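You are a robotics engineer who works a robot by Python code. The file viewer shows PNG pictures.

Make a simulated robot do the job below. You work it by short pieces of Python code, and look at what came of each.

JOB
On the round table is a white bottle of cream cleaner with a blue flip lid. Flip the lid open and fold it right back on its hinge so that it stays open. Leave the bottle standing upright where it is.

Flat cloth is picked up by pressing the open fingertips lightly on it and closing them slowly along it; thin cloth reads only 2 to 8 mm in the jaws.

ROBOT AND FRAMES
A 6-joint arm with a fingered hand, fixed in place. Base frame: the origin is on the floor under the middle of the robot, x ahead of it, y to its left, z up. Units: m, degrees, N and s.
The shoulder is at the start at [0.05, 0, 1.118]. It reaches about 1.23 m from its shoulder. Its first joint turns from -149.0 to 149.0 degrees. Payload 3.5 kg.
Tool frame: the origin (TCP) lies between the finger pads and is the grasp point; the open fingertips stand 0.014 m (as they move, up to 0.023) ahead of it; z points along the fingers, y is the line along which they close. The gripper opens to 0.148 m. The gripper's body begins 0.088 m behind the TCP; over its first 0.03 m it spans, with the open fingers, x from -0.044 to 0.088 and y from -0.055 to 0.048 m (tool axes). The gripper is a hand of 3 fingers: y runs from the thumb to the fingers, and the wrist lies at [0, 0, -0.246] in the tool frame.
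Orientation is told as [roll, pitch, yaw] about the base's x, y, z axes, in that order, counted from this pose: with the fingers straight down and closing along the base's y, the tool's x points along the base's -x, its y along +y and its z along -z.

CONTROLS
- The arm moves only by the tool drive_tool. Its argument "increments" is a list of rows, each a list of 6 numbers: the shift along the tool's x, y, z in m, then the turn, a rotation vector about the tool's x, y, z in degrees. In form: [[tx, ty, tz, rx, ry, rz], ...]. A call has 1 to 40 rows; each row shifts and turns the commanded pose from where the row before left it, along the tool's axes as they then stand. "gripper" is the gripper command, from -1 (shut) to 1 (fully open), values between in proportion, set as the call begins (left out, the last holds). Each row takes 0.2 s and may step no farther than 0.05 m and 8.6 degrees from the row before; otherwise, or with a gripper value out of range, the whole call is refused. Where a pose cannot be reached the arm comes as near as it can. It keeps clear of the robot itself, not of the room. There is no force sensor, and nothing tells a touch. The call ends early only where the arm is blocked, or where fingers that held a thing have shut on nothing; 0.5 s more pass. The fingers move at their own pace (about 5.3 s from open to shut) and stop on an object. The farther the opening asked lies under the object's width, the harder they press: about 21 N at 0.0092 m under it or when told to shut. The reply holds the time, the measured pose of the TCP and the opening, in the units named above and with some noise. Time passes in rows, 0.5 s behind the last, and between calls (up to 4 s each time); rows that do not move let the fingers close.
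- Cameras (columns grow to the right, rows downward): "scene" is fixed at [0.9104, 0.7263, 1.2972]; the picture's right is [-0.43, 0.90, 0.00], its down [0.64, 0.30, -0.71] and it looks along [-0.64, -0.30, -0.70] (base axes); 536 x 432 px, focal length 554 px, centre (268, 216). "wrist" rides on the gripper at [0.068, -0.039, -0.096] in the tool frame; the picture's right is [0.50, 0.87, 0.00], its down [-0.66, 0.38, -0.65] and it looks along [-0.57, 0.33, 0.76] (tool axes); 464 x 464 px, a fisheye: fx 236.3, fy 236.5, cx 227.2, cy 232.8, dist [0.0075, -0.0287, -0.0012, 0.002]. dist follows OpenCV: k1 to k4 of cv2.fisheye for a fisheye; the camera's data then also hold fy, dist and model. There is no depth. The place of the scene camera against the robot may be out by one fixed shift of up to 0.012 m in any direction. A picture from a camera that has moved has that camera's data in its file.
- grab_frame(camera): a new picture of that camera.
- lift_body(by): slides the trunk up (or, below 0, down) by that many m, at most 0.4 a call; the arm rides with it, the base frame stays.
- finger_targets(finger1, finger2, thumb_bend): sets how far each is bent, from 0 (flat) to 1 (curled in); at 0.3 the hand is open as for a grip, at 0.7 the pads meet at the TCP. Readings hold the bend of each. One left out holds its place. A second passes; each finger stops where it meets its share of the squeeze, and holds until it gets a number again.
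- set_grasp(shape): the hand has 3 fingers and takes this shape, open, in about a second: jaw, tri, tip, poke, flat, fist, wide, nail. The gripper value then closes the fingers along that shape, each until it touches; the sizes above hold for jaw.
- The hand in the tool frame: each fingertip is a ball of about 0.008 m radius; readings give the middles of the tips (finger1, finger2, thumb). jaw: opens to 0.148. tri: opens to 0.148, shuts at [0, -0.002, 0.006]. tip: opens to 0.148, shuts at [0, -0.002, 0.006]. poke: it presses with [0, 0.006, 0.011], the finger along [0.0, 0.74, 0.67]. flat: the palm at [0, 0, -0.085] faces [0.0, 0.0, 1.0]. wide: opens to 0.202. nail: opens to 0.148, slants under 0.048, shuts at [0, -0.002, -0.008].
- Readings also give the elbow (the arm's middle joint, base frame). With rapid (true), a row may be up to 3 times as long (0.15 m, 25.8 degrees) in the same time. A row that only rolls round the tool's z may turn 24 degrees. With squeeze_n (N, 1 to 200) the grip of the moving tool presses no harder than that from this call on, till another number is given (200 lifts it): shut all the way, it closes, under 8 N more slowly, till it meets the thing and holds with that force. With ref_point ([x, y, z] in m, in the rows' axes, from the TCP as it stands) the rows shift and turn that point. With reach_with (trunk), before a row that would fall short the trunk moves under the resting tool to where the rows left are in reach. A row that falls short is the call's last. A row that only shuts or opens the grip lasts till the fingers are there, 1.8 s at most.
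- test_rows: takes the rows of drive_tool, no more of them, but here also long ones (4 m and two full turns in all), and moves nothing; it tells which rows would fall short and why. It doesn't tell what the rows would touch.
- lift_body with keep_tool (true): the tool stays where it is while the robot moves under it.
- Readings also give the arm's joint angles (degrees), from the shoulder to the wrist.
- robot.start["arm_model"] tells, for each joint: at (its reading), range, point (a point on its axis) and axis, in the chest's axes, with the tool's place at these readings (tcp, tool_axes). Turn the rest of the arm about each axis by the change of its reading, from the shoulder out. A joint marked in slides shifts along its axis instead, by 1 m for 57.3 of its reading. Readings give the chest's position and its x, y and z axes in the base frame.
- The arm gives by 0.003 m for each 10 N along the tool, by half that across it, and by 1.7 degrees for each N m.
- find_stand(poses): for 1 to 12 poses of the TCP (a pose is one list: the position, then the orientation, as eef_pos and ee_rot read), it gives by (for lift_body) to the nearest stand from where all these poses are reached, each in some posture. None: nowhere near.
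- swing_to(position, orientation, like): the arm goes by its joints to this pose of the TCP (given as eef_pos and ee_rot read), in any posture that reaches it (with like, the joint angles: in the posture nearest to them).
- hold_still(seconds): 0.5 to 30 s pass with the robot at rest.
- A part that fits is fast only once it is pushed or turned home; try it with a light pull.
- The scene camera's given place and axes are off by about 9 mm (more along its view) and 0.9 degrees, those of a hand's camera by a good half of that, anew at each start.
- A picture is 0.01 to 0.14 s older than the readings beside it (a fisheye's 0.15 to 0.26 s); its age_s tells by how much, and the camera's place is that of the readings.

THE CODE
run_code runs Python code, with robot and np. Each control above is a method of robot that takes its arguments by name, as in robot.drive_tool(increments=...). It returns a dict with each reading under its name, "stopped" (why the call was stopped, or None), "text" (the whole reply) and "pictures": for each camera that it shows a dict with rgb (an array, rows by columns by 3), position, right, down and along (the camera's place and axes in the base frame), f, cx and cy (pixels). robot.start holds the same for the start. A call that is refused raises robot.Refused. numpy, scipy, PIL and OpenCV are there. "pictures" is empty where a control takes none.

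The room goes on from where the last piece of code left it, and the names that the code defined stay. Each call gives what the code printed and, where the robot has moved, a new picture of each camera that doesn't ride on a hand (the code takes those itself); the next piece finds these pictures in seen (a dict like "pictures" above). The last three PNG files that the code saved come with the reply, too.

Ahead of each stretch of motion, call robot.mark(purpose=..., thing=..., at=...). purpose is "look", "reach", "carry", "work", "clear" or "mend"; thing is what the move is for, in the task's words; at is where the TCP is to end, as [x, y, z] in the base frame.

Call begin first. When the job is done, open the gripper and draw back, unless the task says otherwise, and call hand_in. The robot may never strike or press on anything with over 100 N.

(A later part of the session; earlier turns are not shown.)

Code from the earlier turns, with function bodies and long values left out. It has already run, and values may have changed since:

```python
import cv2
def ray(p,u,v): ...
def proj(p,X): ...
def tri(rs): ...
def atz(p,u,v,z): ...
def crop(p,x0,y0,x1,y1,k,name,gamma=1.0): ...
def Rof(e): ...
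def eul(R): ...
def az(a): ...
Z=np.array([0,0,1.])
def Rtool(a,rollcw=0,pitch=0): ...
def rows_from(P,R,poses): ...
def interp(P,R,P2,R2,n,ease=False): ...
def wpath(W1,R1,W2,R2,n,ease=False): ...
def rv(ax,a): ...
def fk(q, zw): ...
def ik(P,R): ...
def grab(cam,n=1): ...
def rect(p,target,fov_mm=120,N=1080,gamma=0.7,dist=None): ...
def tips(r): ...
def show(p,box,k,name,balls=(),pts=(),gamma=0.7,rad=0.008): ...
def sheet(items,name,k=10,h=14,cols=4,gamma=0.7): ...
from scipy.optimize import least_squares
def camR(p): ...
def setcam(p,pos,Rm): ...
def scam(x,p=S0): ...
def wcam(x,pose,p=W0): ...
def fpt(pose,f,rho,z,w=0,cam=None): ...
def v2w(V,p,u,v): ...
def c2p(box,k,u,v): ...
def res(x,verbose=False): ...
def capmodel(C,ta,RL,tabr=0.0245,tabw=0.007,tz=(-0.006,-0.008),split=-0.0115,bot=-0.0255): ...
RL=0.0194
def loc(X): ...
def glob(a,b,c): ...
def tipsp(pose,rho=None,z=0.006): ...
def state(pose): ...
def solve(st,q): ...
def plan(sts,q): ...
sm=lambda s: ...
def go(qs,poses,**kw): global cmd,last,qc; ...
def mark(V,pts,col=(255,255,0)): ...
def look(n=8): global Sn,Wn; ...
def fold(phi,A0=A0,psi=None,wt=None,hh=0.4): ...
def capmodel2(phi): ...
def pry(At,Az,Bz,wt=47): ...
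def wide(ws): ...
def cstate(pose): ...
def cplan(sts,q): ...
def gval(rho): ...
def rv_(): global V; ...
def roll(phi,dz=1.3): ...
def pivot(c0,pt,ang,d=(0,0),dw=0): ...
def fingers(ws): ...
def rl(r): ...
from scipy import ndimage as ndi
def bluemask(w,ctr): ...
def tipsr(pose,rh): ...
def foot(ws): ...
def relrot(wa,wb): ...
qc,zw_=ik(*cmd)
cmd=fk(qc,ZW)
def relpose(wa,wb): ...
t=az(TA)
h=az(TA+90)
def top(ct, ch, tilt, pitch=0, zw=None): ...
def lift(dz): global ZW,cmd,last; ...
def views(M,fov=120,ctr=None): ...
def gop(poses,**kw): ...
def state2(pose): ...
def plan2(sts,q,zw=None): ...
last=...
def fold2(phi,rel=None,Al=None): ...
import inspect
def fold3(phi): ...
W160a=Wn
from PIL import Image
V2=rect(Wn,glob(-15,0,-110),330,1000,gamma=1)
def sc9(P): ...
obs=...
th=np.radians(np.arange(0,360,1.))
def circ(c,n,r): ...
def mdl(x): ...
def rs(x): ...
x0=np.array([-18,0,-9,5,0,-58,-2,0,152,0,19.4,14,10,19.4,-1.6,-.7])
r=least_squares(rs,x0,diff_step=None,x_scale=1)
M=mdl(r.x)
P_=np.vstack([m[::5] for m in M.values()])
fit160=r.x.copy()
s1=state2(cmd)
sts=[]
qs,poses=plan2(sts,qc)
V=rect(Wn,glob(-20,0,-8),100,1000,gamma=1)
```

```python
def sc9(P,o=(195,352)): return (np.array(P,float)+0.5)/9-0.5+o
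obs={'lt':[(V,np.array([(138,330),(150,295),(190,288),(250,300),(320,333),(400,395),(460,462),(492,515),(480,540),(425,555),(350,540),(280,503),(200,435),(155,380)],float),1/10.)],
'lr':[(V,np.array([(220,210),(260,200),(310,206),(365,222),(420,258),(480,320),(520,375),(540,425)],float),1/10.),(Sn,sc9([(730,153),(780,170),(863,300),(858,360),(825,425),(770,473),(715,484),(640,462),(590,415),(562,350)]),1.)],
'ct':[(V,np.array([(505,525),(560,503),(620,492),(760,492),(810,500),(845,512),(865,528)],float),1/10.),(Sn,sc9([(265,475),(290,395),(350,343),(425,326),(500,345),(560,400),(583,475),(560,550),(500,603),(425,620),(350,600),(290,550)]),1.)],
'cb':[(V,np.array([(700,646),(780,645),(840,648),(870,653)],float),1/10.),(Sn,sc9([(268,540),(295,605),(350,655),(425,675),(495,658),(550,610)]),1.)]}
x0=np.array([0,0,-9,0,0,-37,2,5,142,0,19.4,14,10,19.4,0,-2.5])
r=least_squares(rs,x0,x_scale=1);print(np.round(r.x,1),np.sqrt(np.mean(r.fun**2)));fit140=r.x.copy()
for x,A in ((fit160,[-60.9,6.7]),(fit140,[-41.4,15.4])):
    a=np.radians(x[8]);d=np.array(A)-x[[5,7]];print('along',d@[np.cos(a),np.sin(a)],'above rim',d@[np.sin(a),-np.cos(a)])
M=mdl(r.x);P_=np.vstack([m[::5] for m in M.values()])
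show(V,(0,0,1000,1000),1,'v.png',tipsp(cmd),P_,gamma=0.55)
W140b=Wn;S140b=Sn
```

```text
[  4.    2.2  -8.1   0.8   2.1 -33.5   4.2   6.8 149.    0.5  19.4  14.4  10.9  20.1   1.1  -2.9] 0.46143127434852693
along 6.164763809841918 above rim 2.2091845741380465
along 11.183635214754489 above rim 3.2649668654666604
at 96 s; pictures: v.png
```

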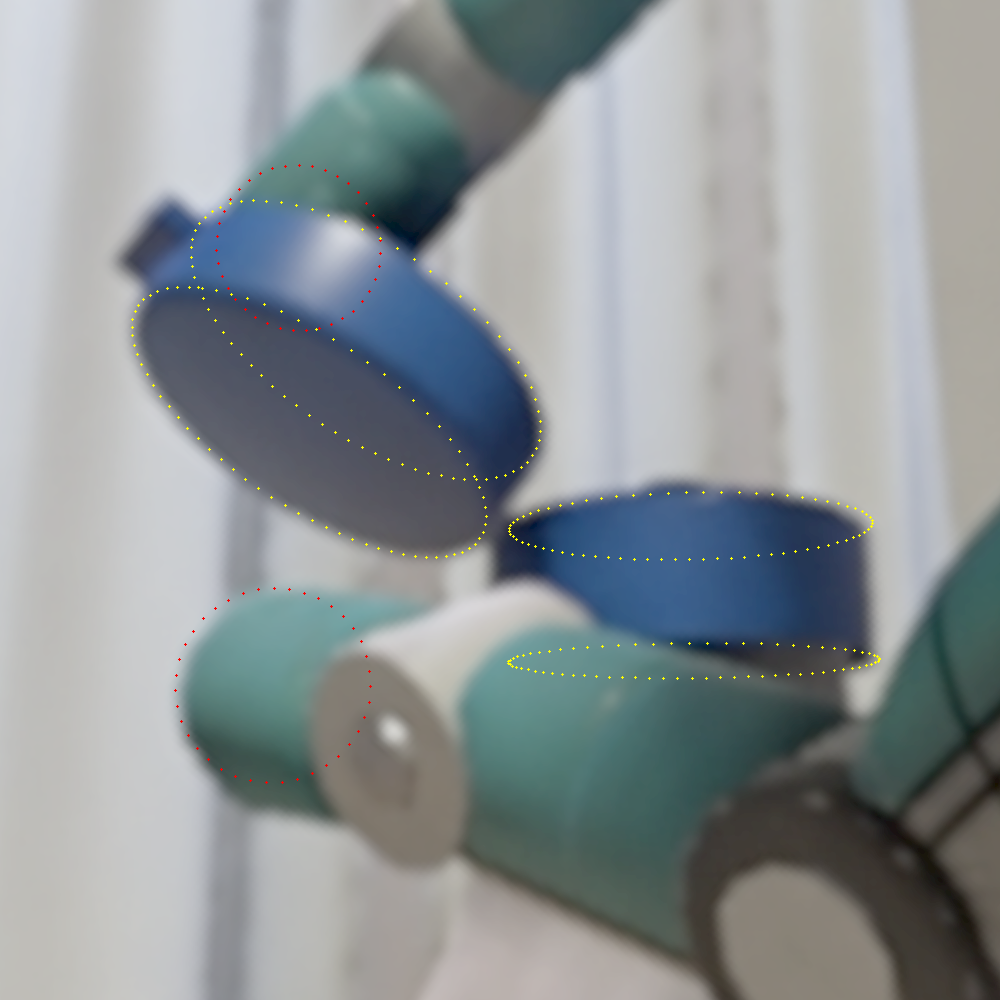

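```python
from scipy.spatial import ConvexHull
def segd(P,U):
    A=U;B=np.roll(U,-1,0);d=B-A
    s=np.clip(((P[:,None]-A)*d).sum(2)/np.maximum((d*d).sum(1),1e-12),0,1)
    E=P[:,None]-(A+s[...,None]*d);D=np.linalg.norm(E,axis=2);i=D.argmin(1);k=np.arange(len(P))
    return D[k,i]*np.sign(d[i,0]*E[k,i,1]-d[i,1]*E[k,i,0])
th=np.radians(np.arange(0,360,4.))
def mdl2(x,g):
    cc=glob(*x[0:3]);Rb=rv(-h,x[3])@rv(t,x[4])@rv(Z,x[5]);n=Rb@Z
    H=cc+Rb@(g[0]*t+g[1]*Z)/1000;Rl=Rb@rv(-h,x[6]);nl=Rl@Z
    cl=H+Rl@(-g[0]*t+(0.3-g[1])*Z)/1000
    return {'ct':circ(cc,n,.0194),'cb':circ(cc-n*g[2]/1000,n,.0194),'lr':circ(cl,nl,g[4]/1000),'lt':circ(cl+nl*g[3]/1000,nl,(g[4]-.4)/1000),'cl':cl}
def edges(Vv,U,keep):
    im=cv2.GaussianBlur(Vv['rgb'][...,0].astype(np.float32),(0,0),3);out=[]
    hull=U[ConvexHull(U).vertices];c=hull.mean(0)
    s=np.r_[0,np.cumsum(np.linalg.norm(np.roll(hull,-1,0)-hull,axis=1))];H2=np.vstack([hull,hull[:1]])
    f=lambda a:np.array([np.interp(a%s[-1],s,H2[:,0]),np.interp(a%s[-1],s,H2[:,1])])
    for a in np.arange(0,s[-1],12):
        p=f(a);d=f(a+8)-f(a-8);n=np.array([d[1],-d[0]]);n/=np.linalg.norm(n);n*=np.sign(n@(p-c))
        if not keep(p): continue
        o=np.arange(-22,23);Q=p+o[:,None]*n;v=ndi.map_coordinates(im,[Q[:,1],Q[:,0]],order=1);gr=np.gradient(v);i=gr.argmax()
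        if gr[i]>2 and 2<i<42: out.append(Q[i])
    return np.array(out)
Va=rect(W160a,glob(-38,0,-8),100,1000,gamma=1);Vb=rect(W140b,glob(-20,0,-8),100,1000,gamma=1)
Ma=mdl(fit160);Mb=mdl(fit140)
def sil(Vv,M,k): U=proj(Vv,np.vstack([M[k[0]],M[k[1]]]));return U[ConvexHull(U).vertices]
Ea=(edges(Va,sil(Va,Ma,('lr','lt')),lambda p:not(235<p[0]<440 and p[1]<345) and not(p[0]<165 and p[1]<345) and np.hypot(p[0]-480,p[1]-540)>35),edges(Va,sil(Va,Ma,('ct','cb')),lambda p:not(605<p[0]<710 and p[1]<520) and not(p[0]<590 and p[1]>650) and np.hypot(p[0]-480,p[1]-540)>35))
Eb=(edges(Vb,sil(Vb,Mb,('lr','lt')),lambda p:not(p[0]<435 and p[1]<295) and np.hypot(p[0]-495,p[1]-525)>35),edges(Vb,sil(Vb,Mb,('ct','cb')),lambda p:not(630<p[0]<740 and p[1]<520) and not(p[0]<710 and p[1]>570) and np.hypot(p[0]-495,p[1]-525)>35))
Ia=np.array([(104,345),(150,333),(220,338),(300,365),(380,415),(440,468)],float);Ib=np.array([(150,295),(190,288),(250,300),(320,333),(400,395),(460,462)],float)
def rview(x,g,Vv,E,I):
    M=mdl2(x,g);return np.r_[segd(E[0],sil(Vv,M,('lr','lt'))),segd(E[1],sil(Vv,M,('ct','cb'))),segd(I,proj(Vv,M['lt']))]
def rj(p):
    g=p[14:];return np.r_[rview(p[:7],g,Va,Ea,Ia),rview(p[7:14],g,Vb,Eb,Ib),3*p[10],3*p[11],1*(p[5]-p[12]),10*(g[4]-19.4)]
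p0=np.r_[-18,0,-9.6,4.6,0,0,151, 2,0,-8.5,0,0,0,148, -20.3,2.5,14.5,10,19.5]
r=least_squares(rj,p0,loss='soft_l1',f_scale=2);pj=r.x;print(np.round(pj[:7],1),np.round(pj[7:14],1),np.round(pj[14:],2),np.sqrt(np.mean(r.fun**2)))
ims=[]
for Vv,x,E,A in((Va,pj[:7],Ea,[-60.9,1.5,6.7]),(Vb,pj[7:14],Eb,[-41.4,1.5,15.4])):
    M=mdl2(x,pj[14:]);im=((Vv['rgb']/255.)**.55*255).astype(np.uint8)
    for q in proj(Vv,np.vstack([M[k] for k in('ct','cb','lr','lt')])): cv2.circle(im,(int(q[0]),int(q[1])),1,(255,255,0),-1)
    for q in np.vstack(E): cv2.circle(im,(int(q[0]),int(q[1])),2,(255,0,0),-1)
    ims.append(im[150:750]);a=np.radians(x[3]+x[6]);d=np.array(A)-loc(M['cl']).ravel();print('along',d[[0,2]]@[np.cos(a),np.sin(a)],'h',d[1],'above rim',d[[0,2]]@[np.sin(a),-np.cos(a)])
Image.fromarray(np.vstack(ims)).save('v.png')
```

```text
[-21.5  -3.5 -10.9   4.3  -1.    0.2 151. ] [ -0.8  -2.3 -10.4  -0.7  -0.4   0.5 150.6] [-19.57   2.11  12.74   9.35  19.36] 2.9542276790894553
along 5.425153305026324 h 4.9 above rim 5.316738814062802
along 10.474393099849456 h 4.0 above rim 7.918780789353004
at 96 s; pictures: v.png
```

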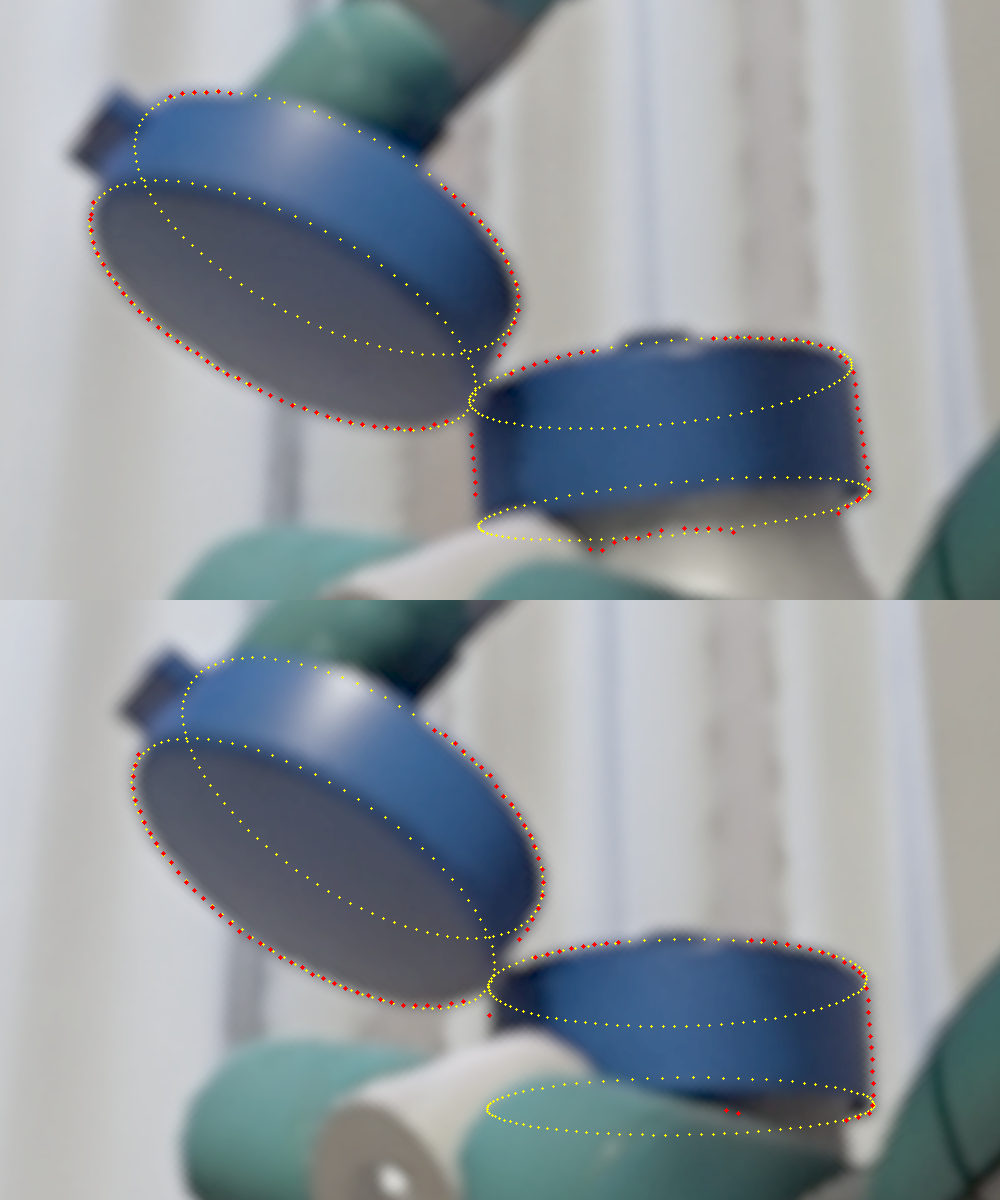

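```python
s2_=state2(cmd)
sts=[s2_+np.array([3.0*u,-3*u*u,5.5*u,0,3.0*u]) for u in (0.3,0.7,1)]
qs,poses=plan2(sts,qc)
robot.mark(purpose='clear',thing='blue flip lid',at=[float(x) for x in poses[-1][0]])
go(qs,poses)
look(8)
Vc=rect(Wn,glob(-20,0,-8),100,1000,gamma=1)
M=mdl2(pj[7:14],pj[14:]);P_=np.vstack([M[k] for k in('ct','cb','lr','lt')])
show(Vc,(0,0,1000,1000),1,'v.png',tipsp(cmd),P_,gamma=0.55);show(Sn,(195,352,315,432),9,'s2.png',tipsp(cmd),[],gamma=0.6)
print(rl(last))
```

```text
t: 96.5
eef_pos: [0.5853, 0.6052, 0.703]
ee_rot: [78.1, -22.5, -29.4]
width: 0.0356
shape: jaw
bend: [0.6, 0.6, 0.6]
fingertips: [[0.0227, 0.0134, 0.0061], [-0.0232, 0.0123, 0.0053], [0.0001, -0.0264, 0.0064]]
joint angles: [-45.1, 0.0, 3.7, 3.7, 44.8, -15.4, -68.8]
elbow: [0.3816, 0.3338, 0.7479]
joints allow a turn about the tool's z of: [240.0, -100.0]
trunk travel left (down, up): [-0.266, 0.704]
chest position: [0.0005, 0.0002, 0.7498]
chest axes: [[1.0, 0.0, 0.0], [0.0, 1.0, -0.0001], [0.0, 0.0001, 1.0]]
cmd [0.5854 0.6062 0.7038] [ 77.9883 -22.4271 -29.1807] [ 45.2989   0.5711  43.9152 -15.4886 -67.8526]
tips cmd [-79.4 -11.2   3.5 -38.4  -1.5  20.9 -42.7 -10.9 -23.5]
tips meas [-78.9 -11.7   3.  -37.   -3.   19.7 -42.2 -11.3 -24.4]
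cam reading - cmd [ 1.4 -2.3 -0.1]
[(26.4, 0.3, 6.1000000000000005), (26.2, 0.9, 5.3), (26.4, 0.1, 6.4)]
at 97 s; pictures: scene, v.png, s2.png
```

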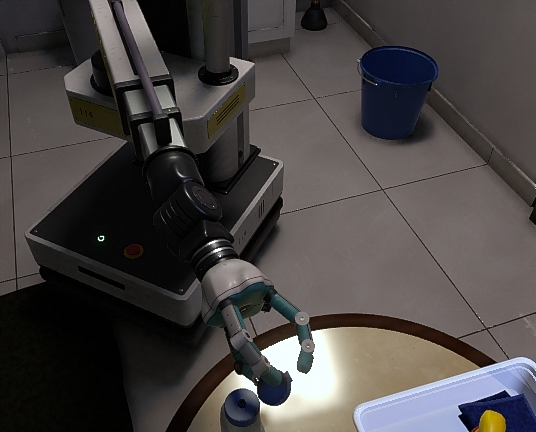

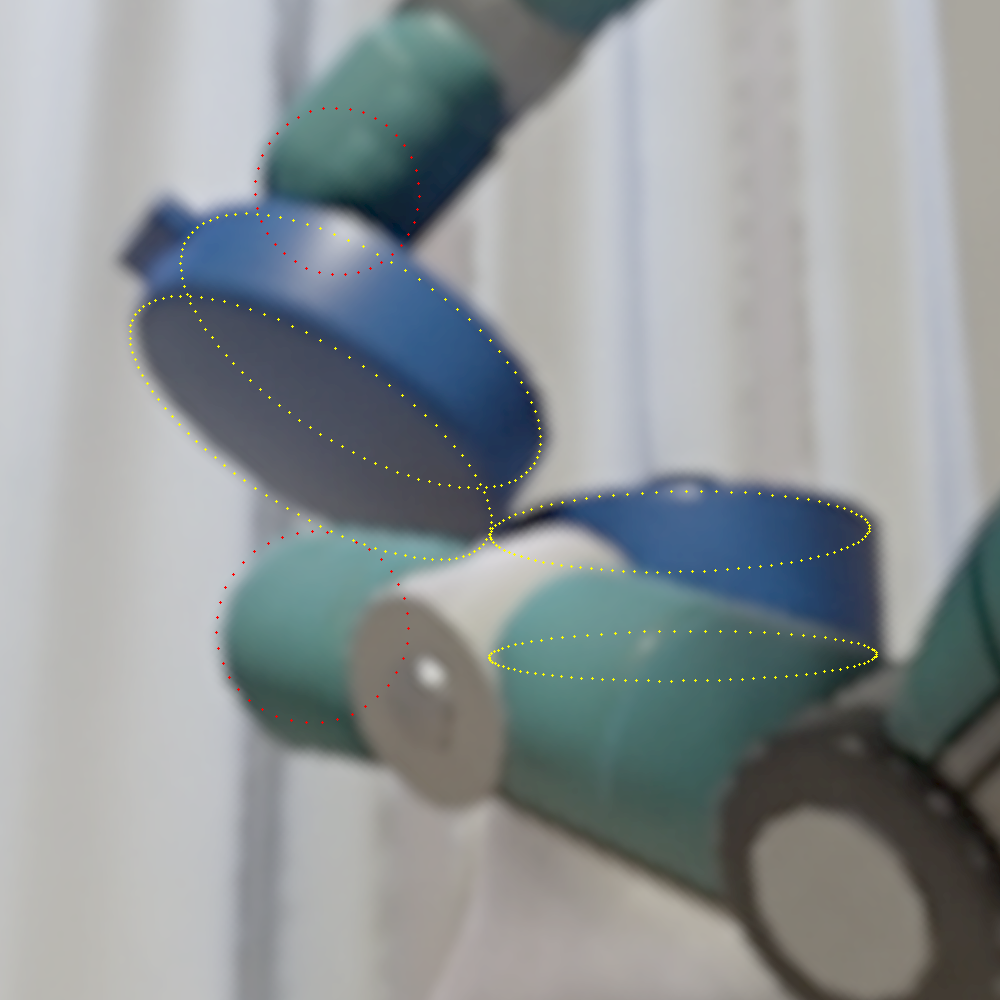

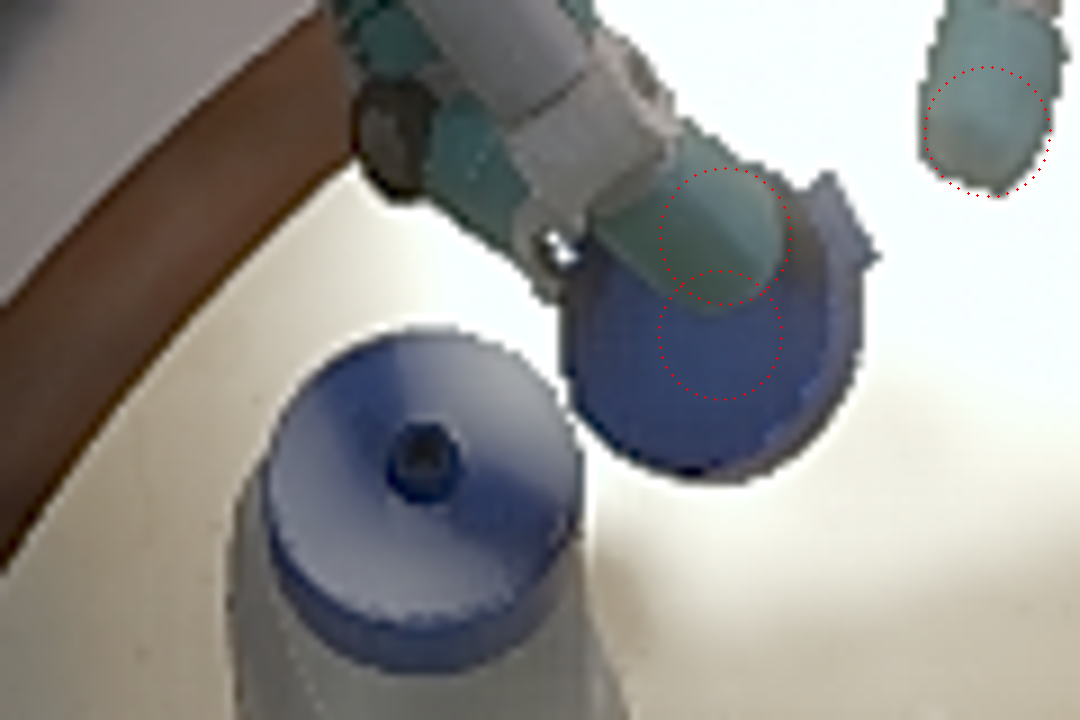

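```python
Sopen=Sn
s3=state2(cmd)
qs1,p1=plan2([s3+np.array([0,-d,0,0,0]) for d in (6,18,34,50,62)],qc)
qs2,p2=plan2([s3+np.array([0,-d,0,0,0]) for d in (74,86,97,106,112,115)],qs1[-1])
tr=robot.test_rows(increments=rows_from(*cmd,p1+p2));print(tr['text'])
print(qs2[-1],loc(tipsp(p1[-1])).ravel())
```

```text
every row is in reach
fingertips at the last pose, as now bent (base frame): [[0.49, 0.54, 0.706], [0.527, 0.519, 0.723], [0.518, 0.515, 0.679]]
[ 44.7442   0.4562  45.3215 -15.8782 -69.3132] [-79.4 -73.2   3.5 -38.4 -63.5  20.9 -42.7 -72.9 -23.5]
at 97 s; pictures: scene
```

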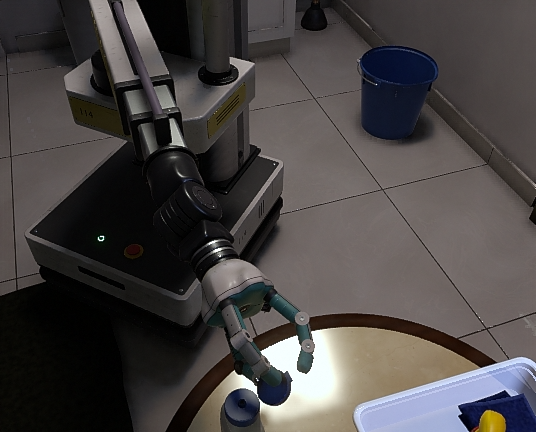

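```python
robot.mark(purpose='clear',thing='bottle of cream cleaner',at=[float(x) for x in p2[-1][0]])
go(qs1,p1)
go(qs2,p2,gripper=1)
look(8)
V=rect(Wn,glob(-10,0,-90),360,1000,gamma=1)
show(V,(0,0,1000,1000),1,'v.png',[],[],gamma=0.6);show(Sn,(195,352,315,432),9,'s2.png',[],[],gamma=0.6)
```

```text
t: 97.9
eef_pos: [0.5446, 0.5591, 0.7036]
ee_rot: [78.1, -22.4, -29.2]
width: 0.0356
shape: jaw
bend: [0.6, 0.6, 0.6]
fingertips: [[0.0227, 0.0134, 0.0061], [-0.0232, 0.0123, 0.0053], [0.0001, -0.0264, 0.0064]]
joint angles: [-44.9, 0.0, 2.0, 2.0, 45.2, -15.7, -69.2]
elbow: [0.3372, 0.2884, 0.7504]
joints allow a turn about the tool's z of: [240.0, -100.0]
trunk travel left (down, up): [-0.266, 0.704]
chest position: [0.0005, 0.0002, 0.7497]
chest axes: [[1.0, 0.0, 0.0], [0.0, 1.0, -0.0001], [0.0, 0.0001, 1.0]]
cmd [0.5435 0.5605 0.7038] [ 77.9883 -22.4271 -29.1807] [ 45.031    0.5092  44.6034 -15.6756 -68.567 ]
tips cmd [-79.4 -73.2   3.5 -38.4 -63.5  20.9 -42.7 -72.9 -23.5]
tips meas [-77.7 -73.3   3.6 -35.9 -64.5  20.3 -41.1 -72.8 -23.8]
t: 99.6
eef_pos: [0.5098, 0.5215, 0.7034]
ee_rot: [78.1, -22.4, -29.2]
width: 0.1264
shape: jaw
bend: [0.34, 0.34, 0.36]
fingertips: [[0.064, 0.037, 0.0062], [-0.0641, 0.0371, 0.0061], [-0.0001, -0.0742, 0.0054]]
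joint angles: [-44.6, 0.0, 0.5, 0.5, 45.9, -15.9, -69.9]
elbow: [0.3031, 0.2518, 0.751]
joints allow a turn about the tool's z of: [240.0, -100.0]
trunk travel left (down, up): [-0.266, 0.704]
chest position: [0.0005, 0.0002, 0.7497]
chest axes: [[1.0, 0.0, 0.0], [0.0, 1.0, -0.0001], [0.0, 0.0001, 1.0]]
cmd [0.5077 0.5214 0.7038] [ 77.9883 -22.4271 -29.1807] [ 44.7442   0.4562  45.3215 -15.8782 -69.3132]
tips cmd [ -79.4 -126.2    3.5  -38.4 -116.5   20.9  -42.7 -125.9  -23.5]
tips meas [-124.8 -130.5    9.    -9.6 -103.4   57.9  -21.4 -130.4  -67. ]
cam reading - cmd [ 1.7 -2.  -0.7]
at 100 s; pictures: scene, v.png, s2.png
```

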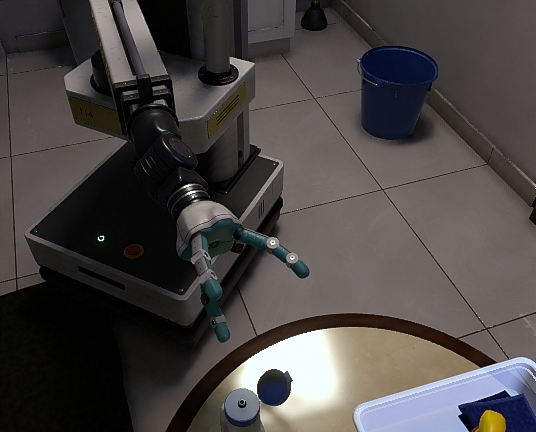

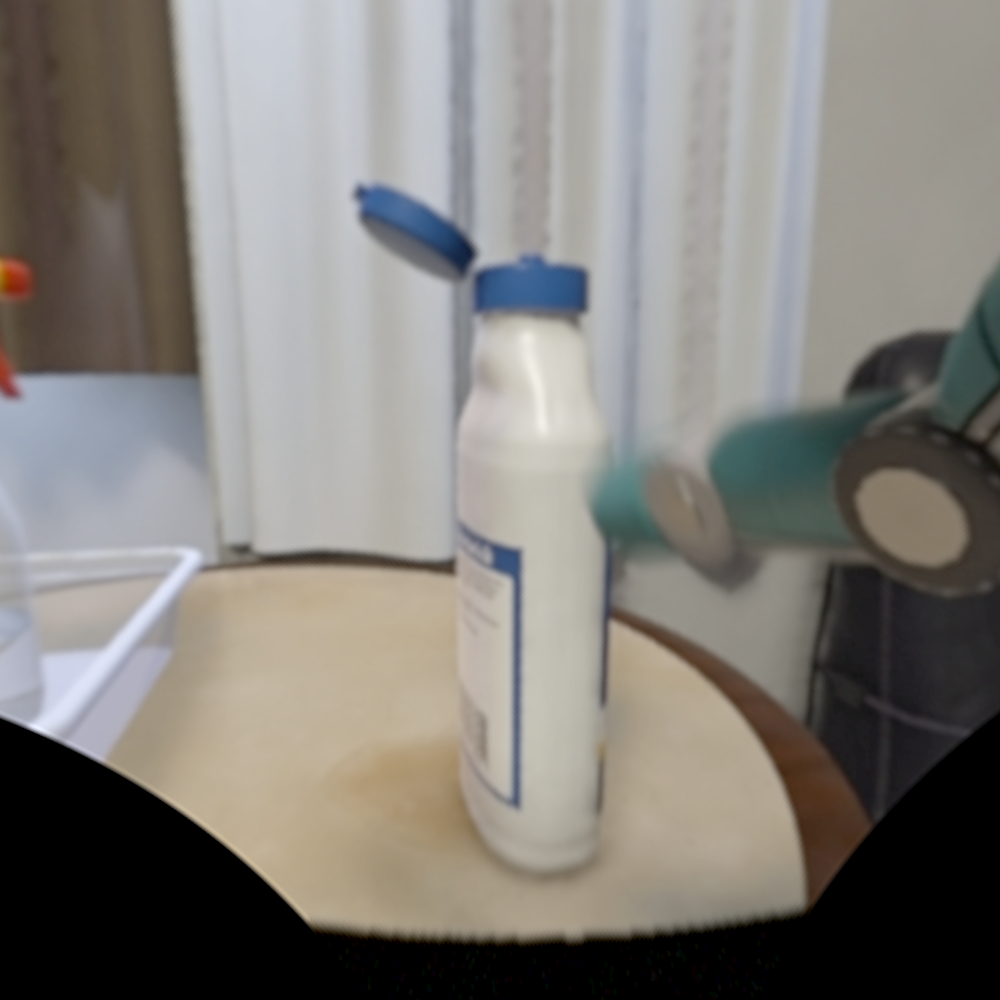

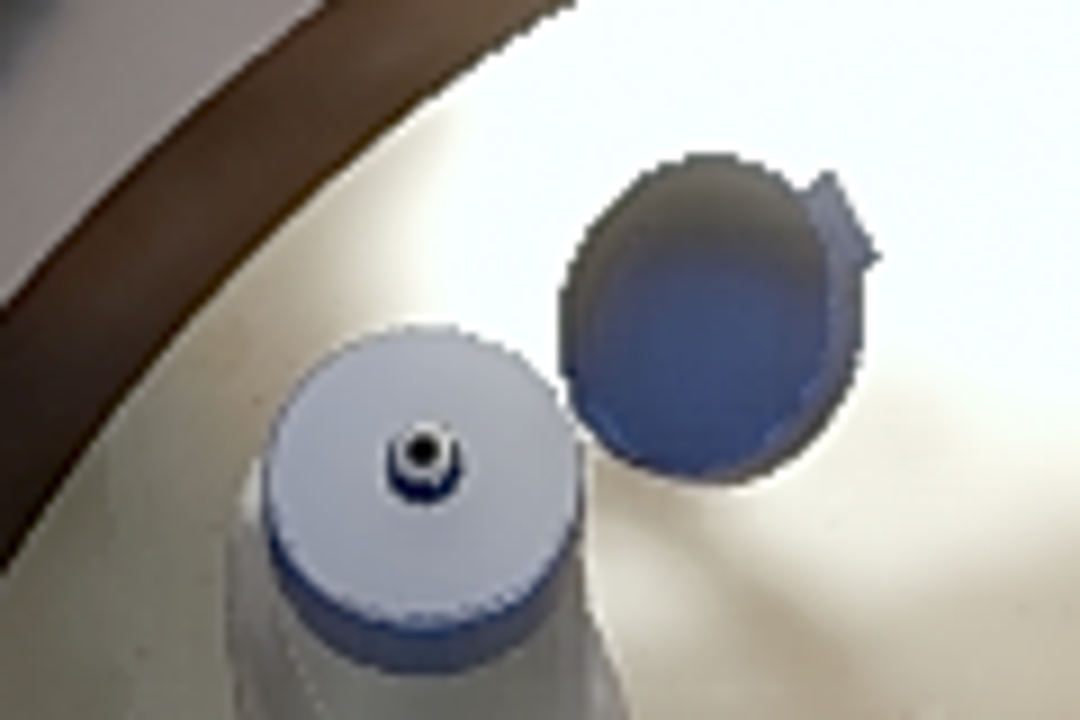

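```python
r_=robot.hold_still(seconds=2);print(r_['width'])
look(6)
a=robot.start['pictures']['scene']['rgb'][300:432,150:536];b=Sn['rgb'][300:432,150:536].astype(np.uint8)
Image.fromarray(np.vstack([a,b])).resize((386*3,264*3),Image.BICUBIC).save('cmp.png')
V=rect(Wn,glob(-10,0,-90),360,1000,gamma=1)
show(V,(0,0,1000,1000),1,'v.png',[],[],gamma=0.6);show(Sn,(195,352,315,432),9,'s2.png',[],[],gamma=0.6)
```

```text
0.1469
cam reading - cmd [ 1.7 -2.  -0.7]
at 102 s; pictures: scene, cmp.png, v.png, s2.png
```

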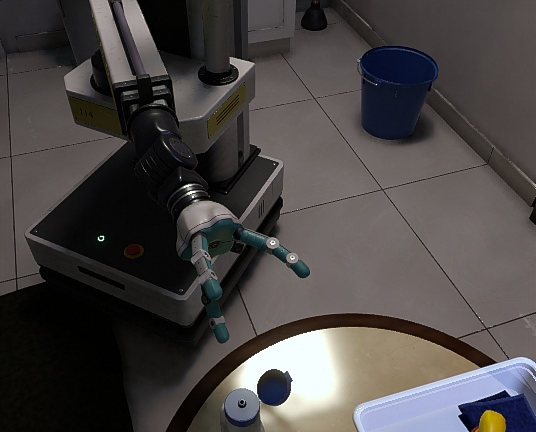

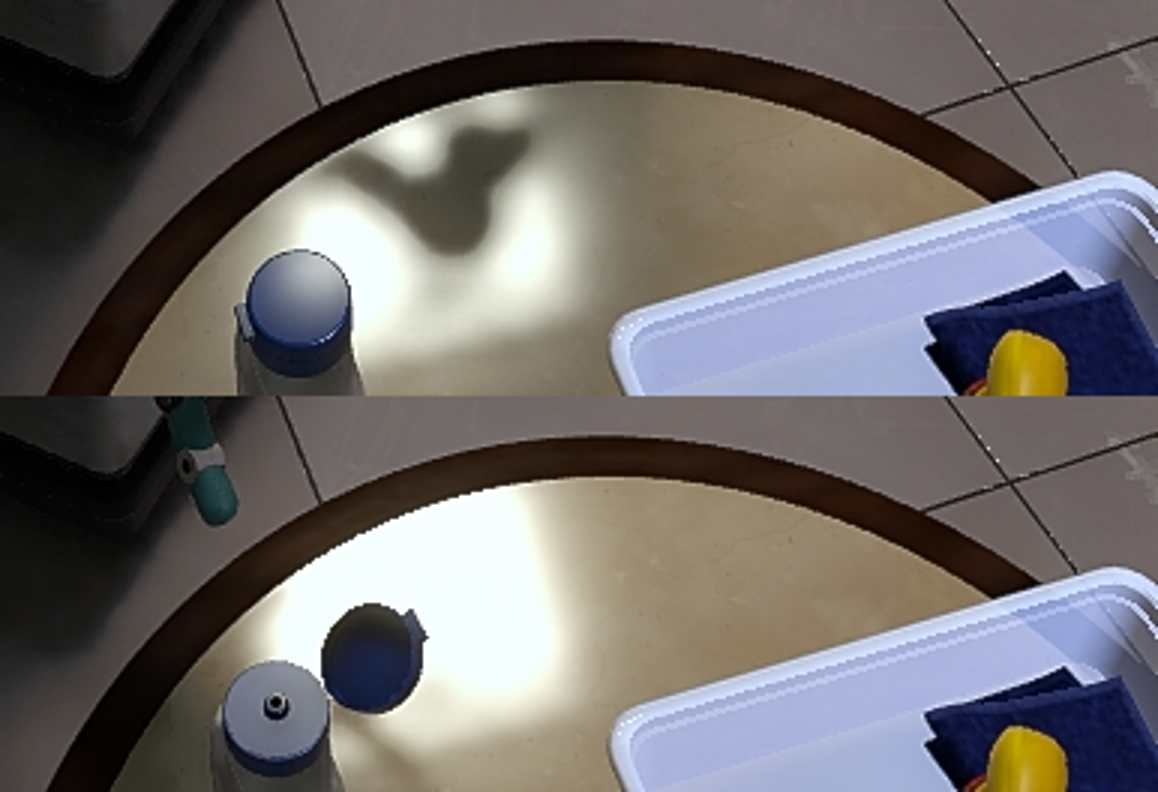

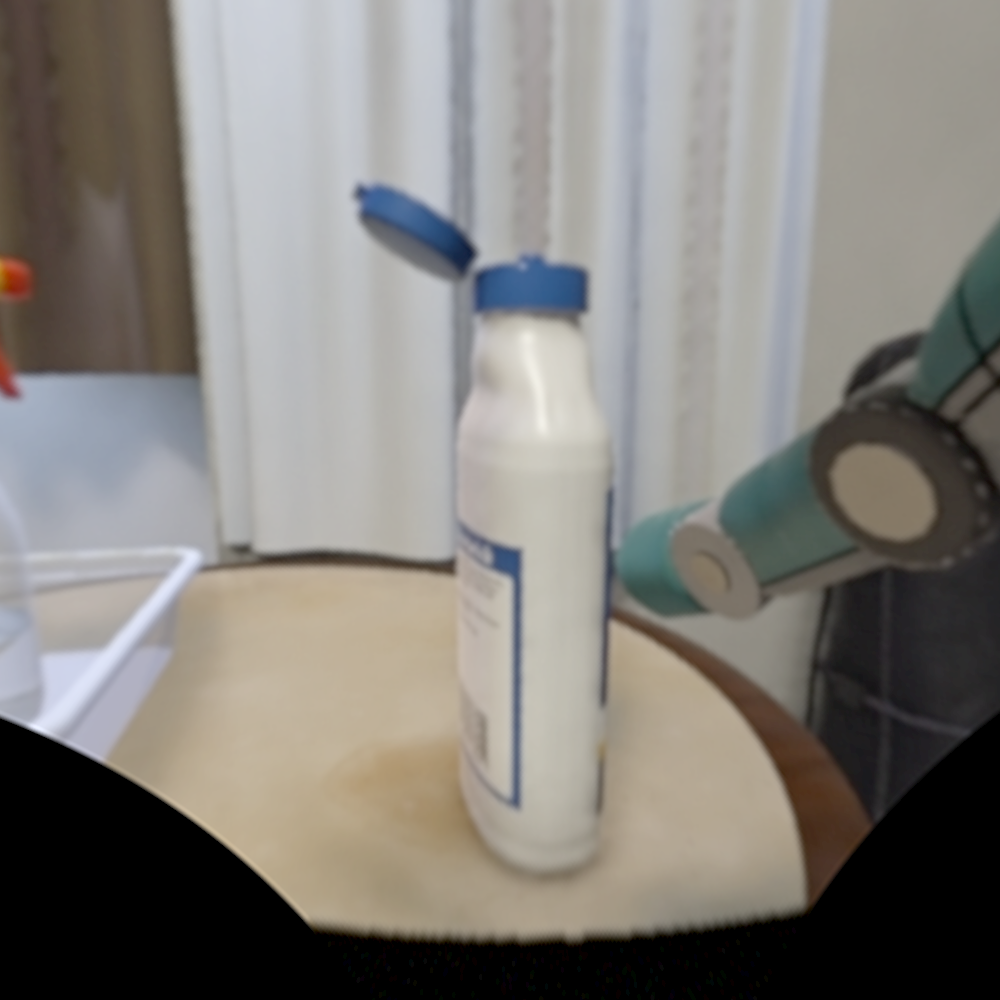

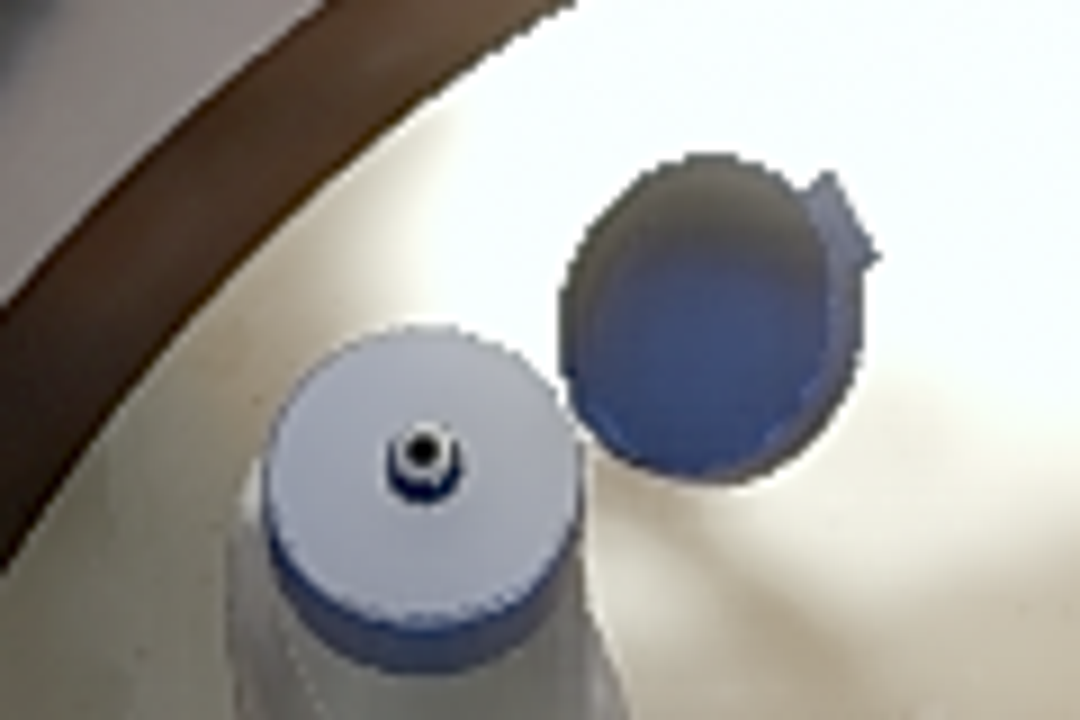

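Request:
hand_in()

```text
Handed in.
```

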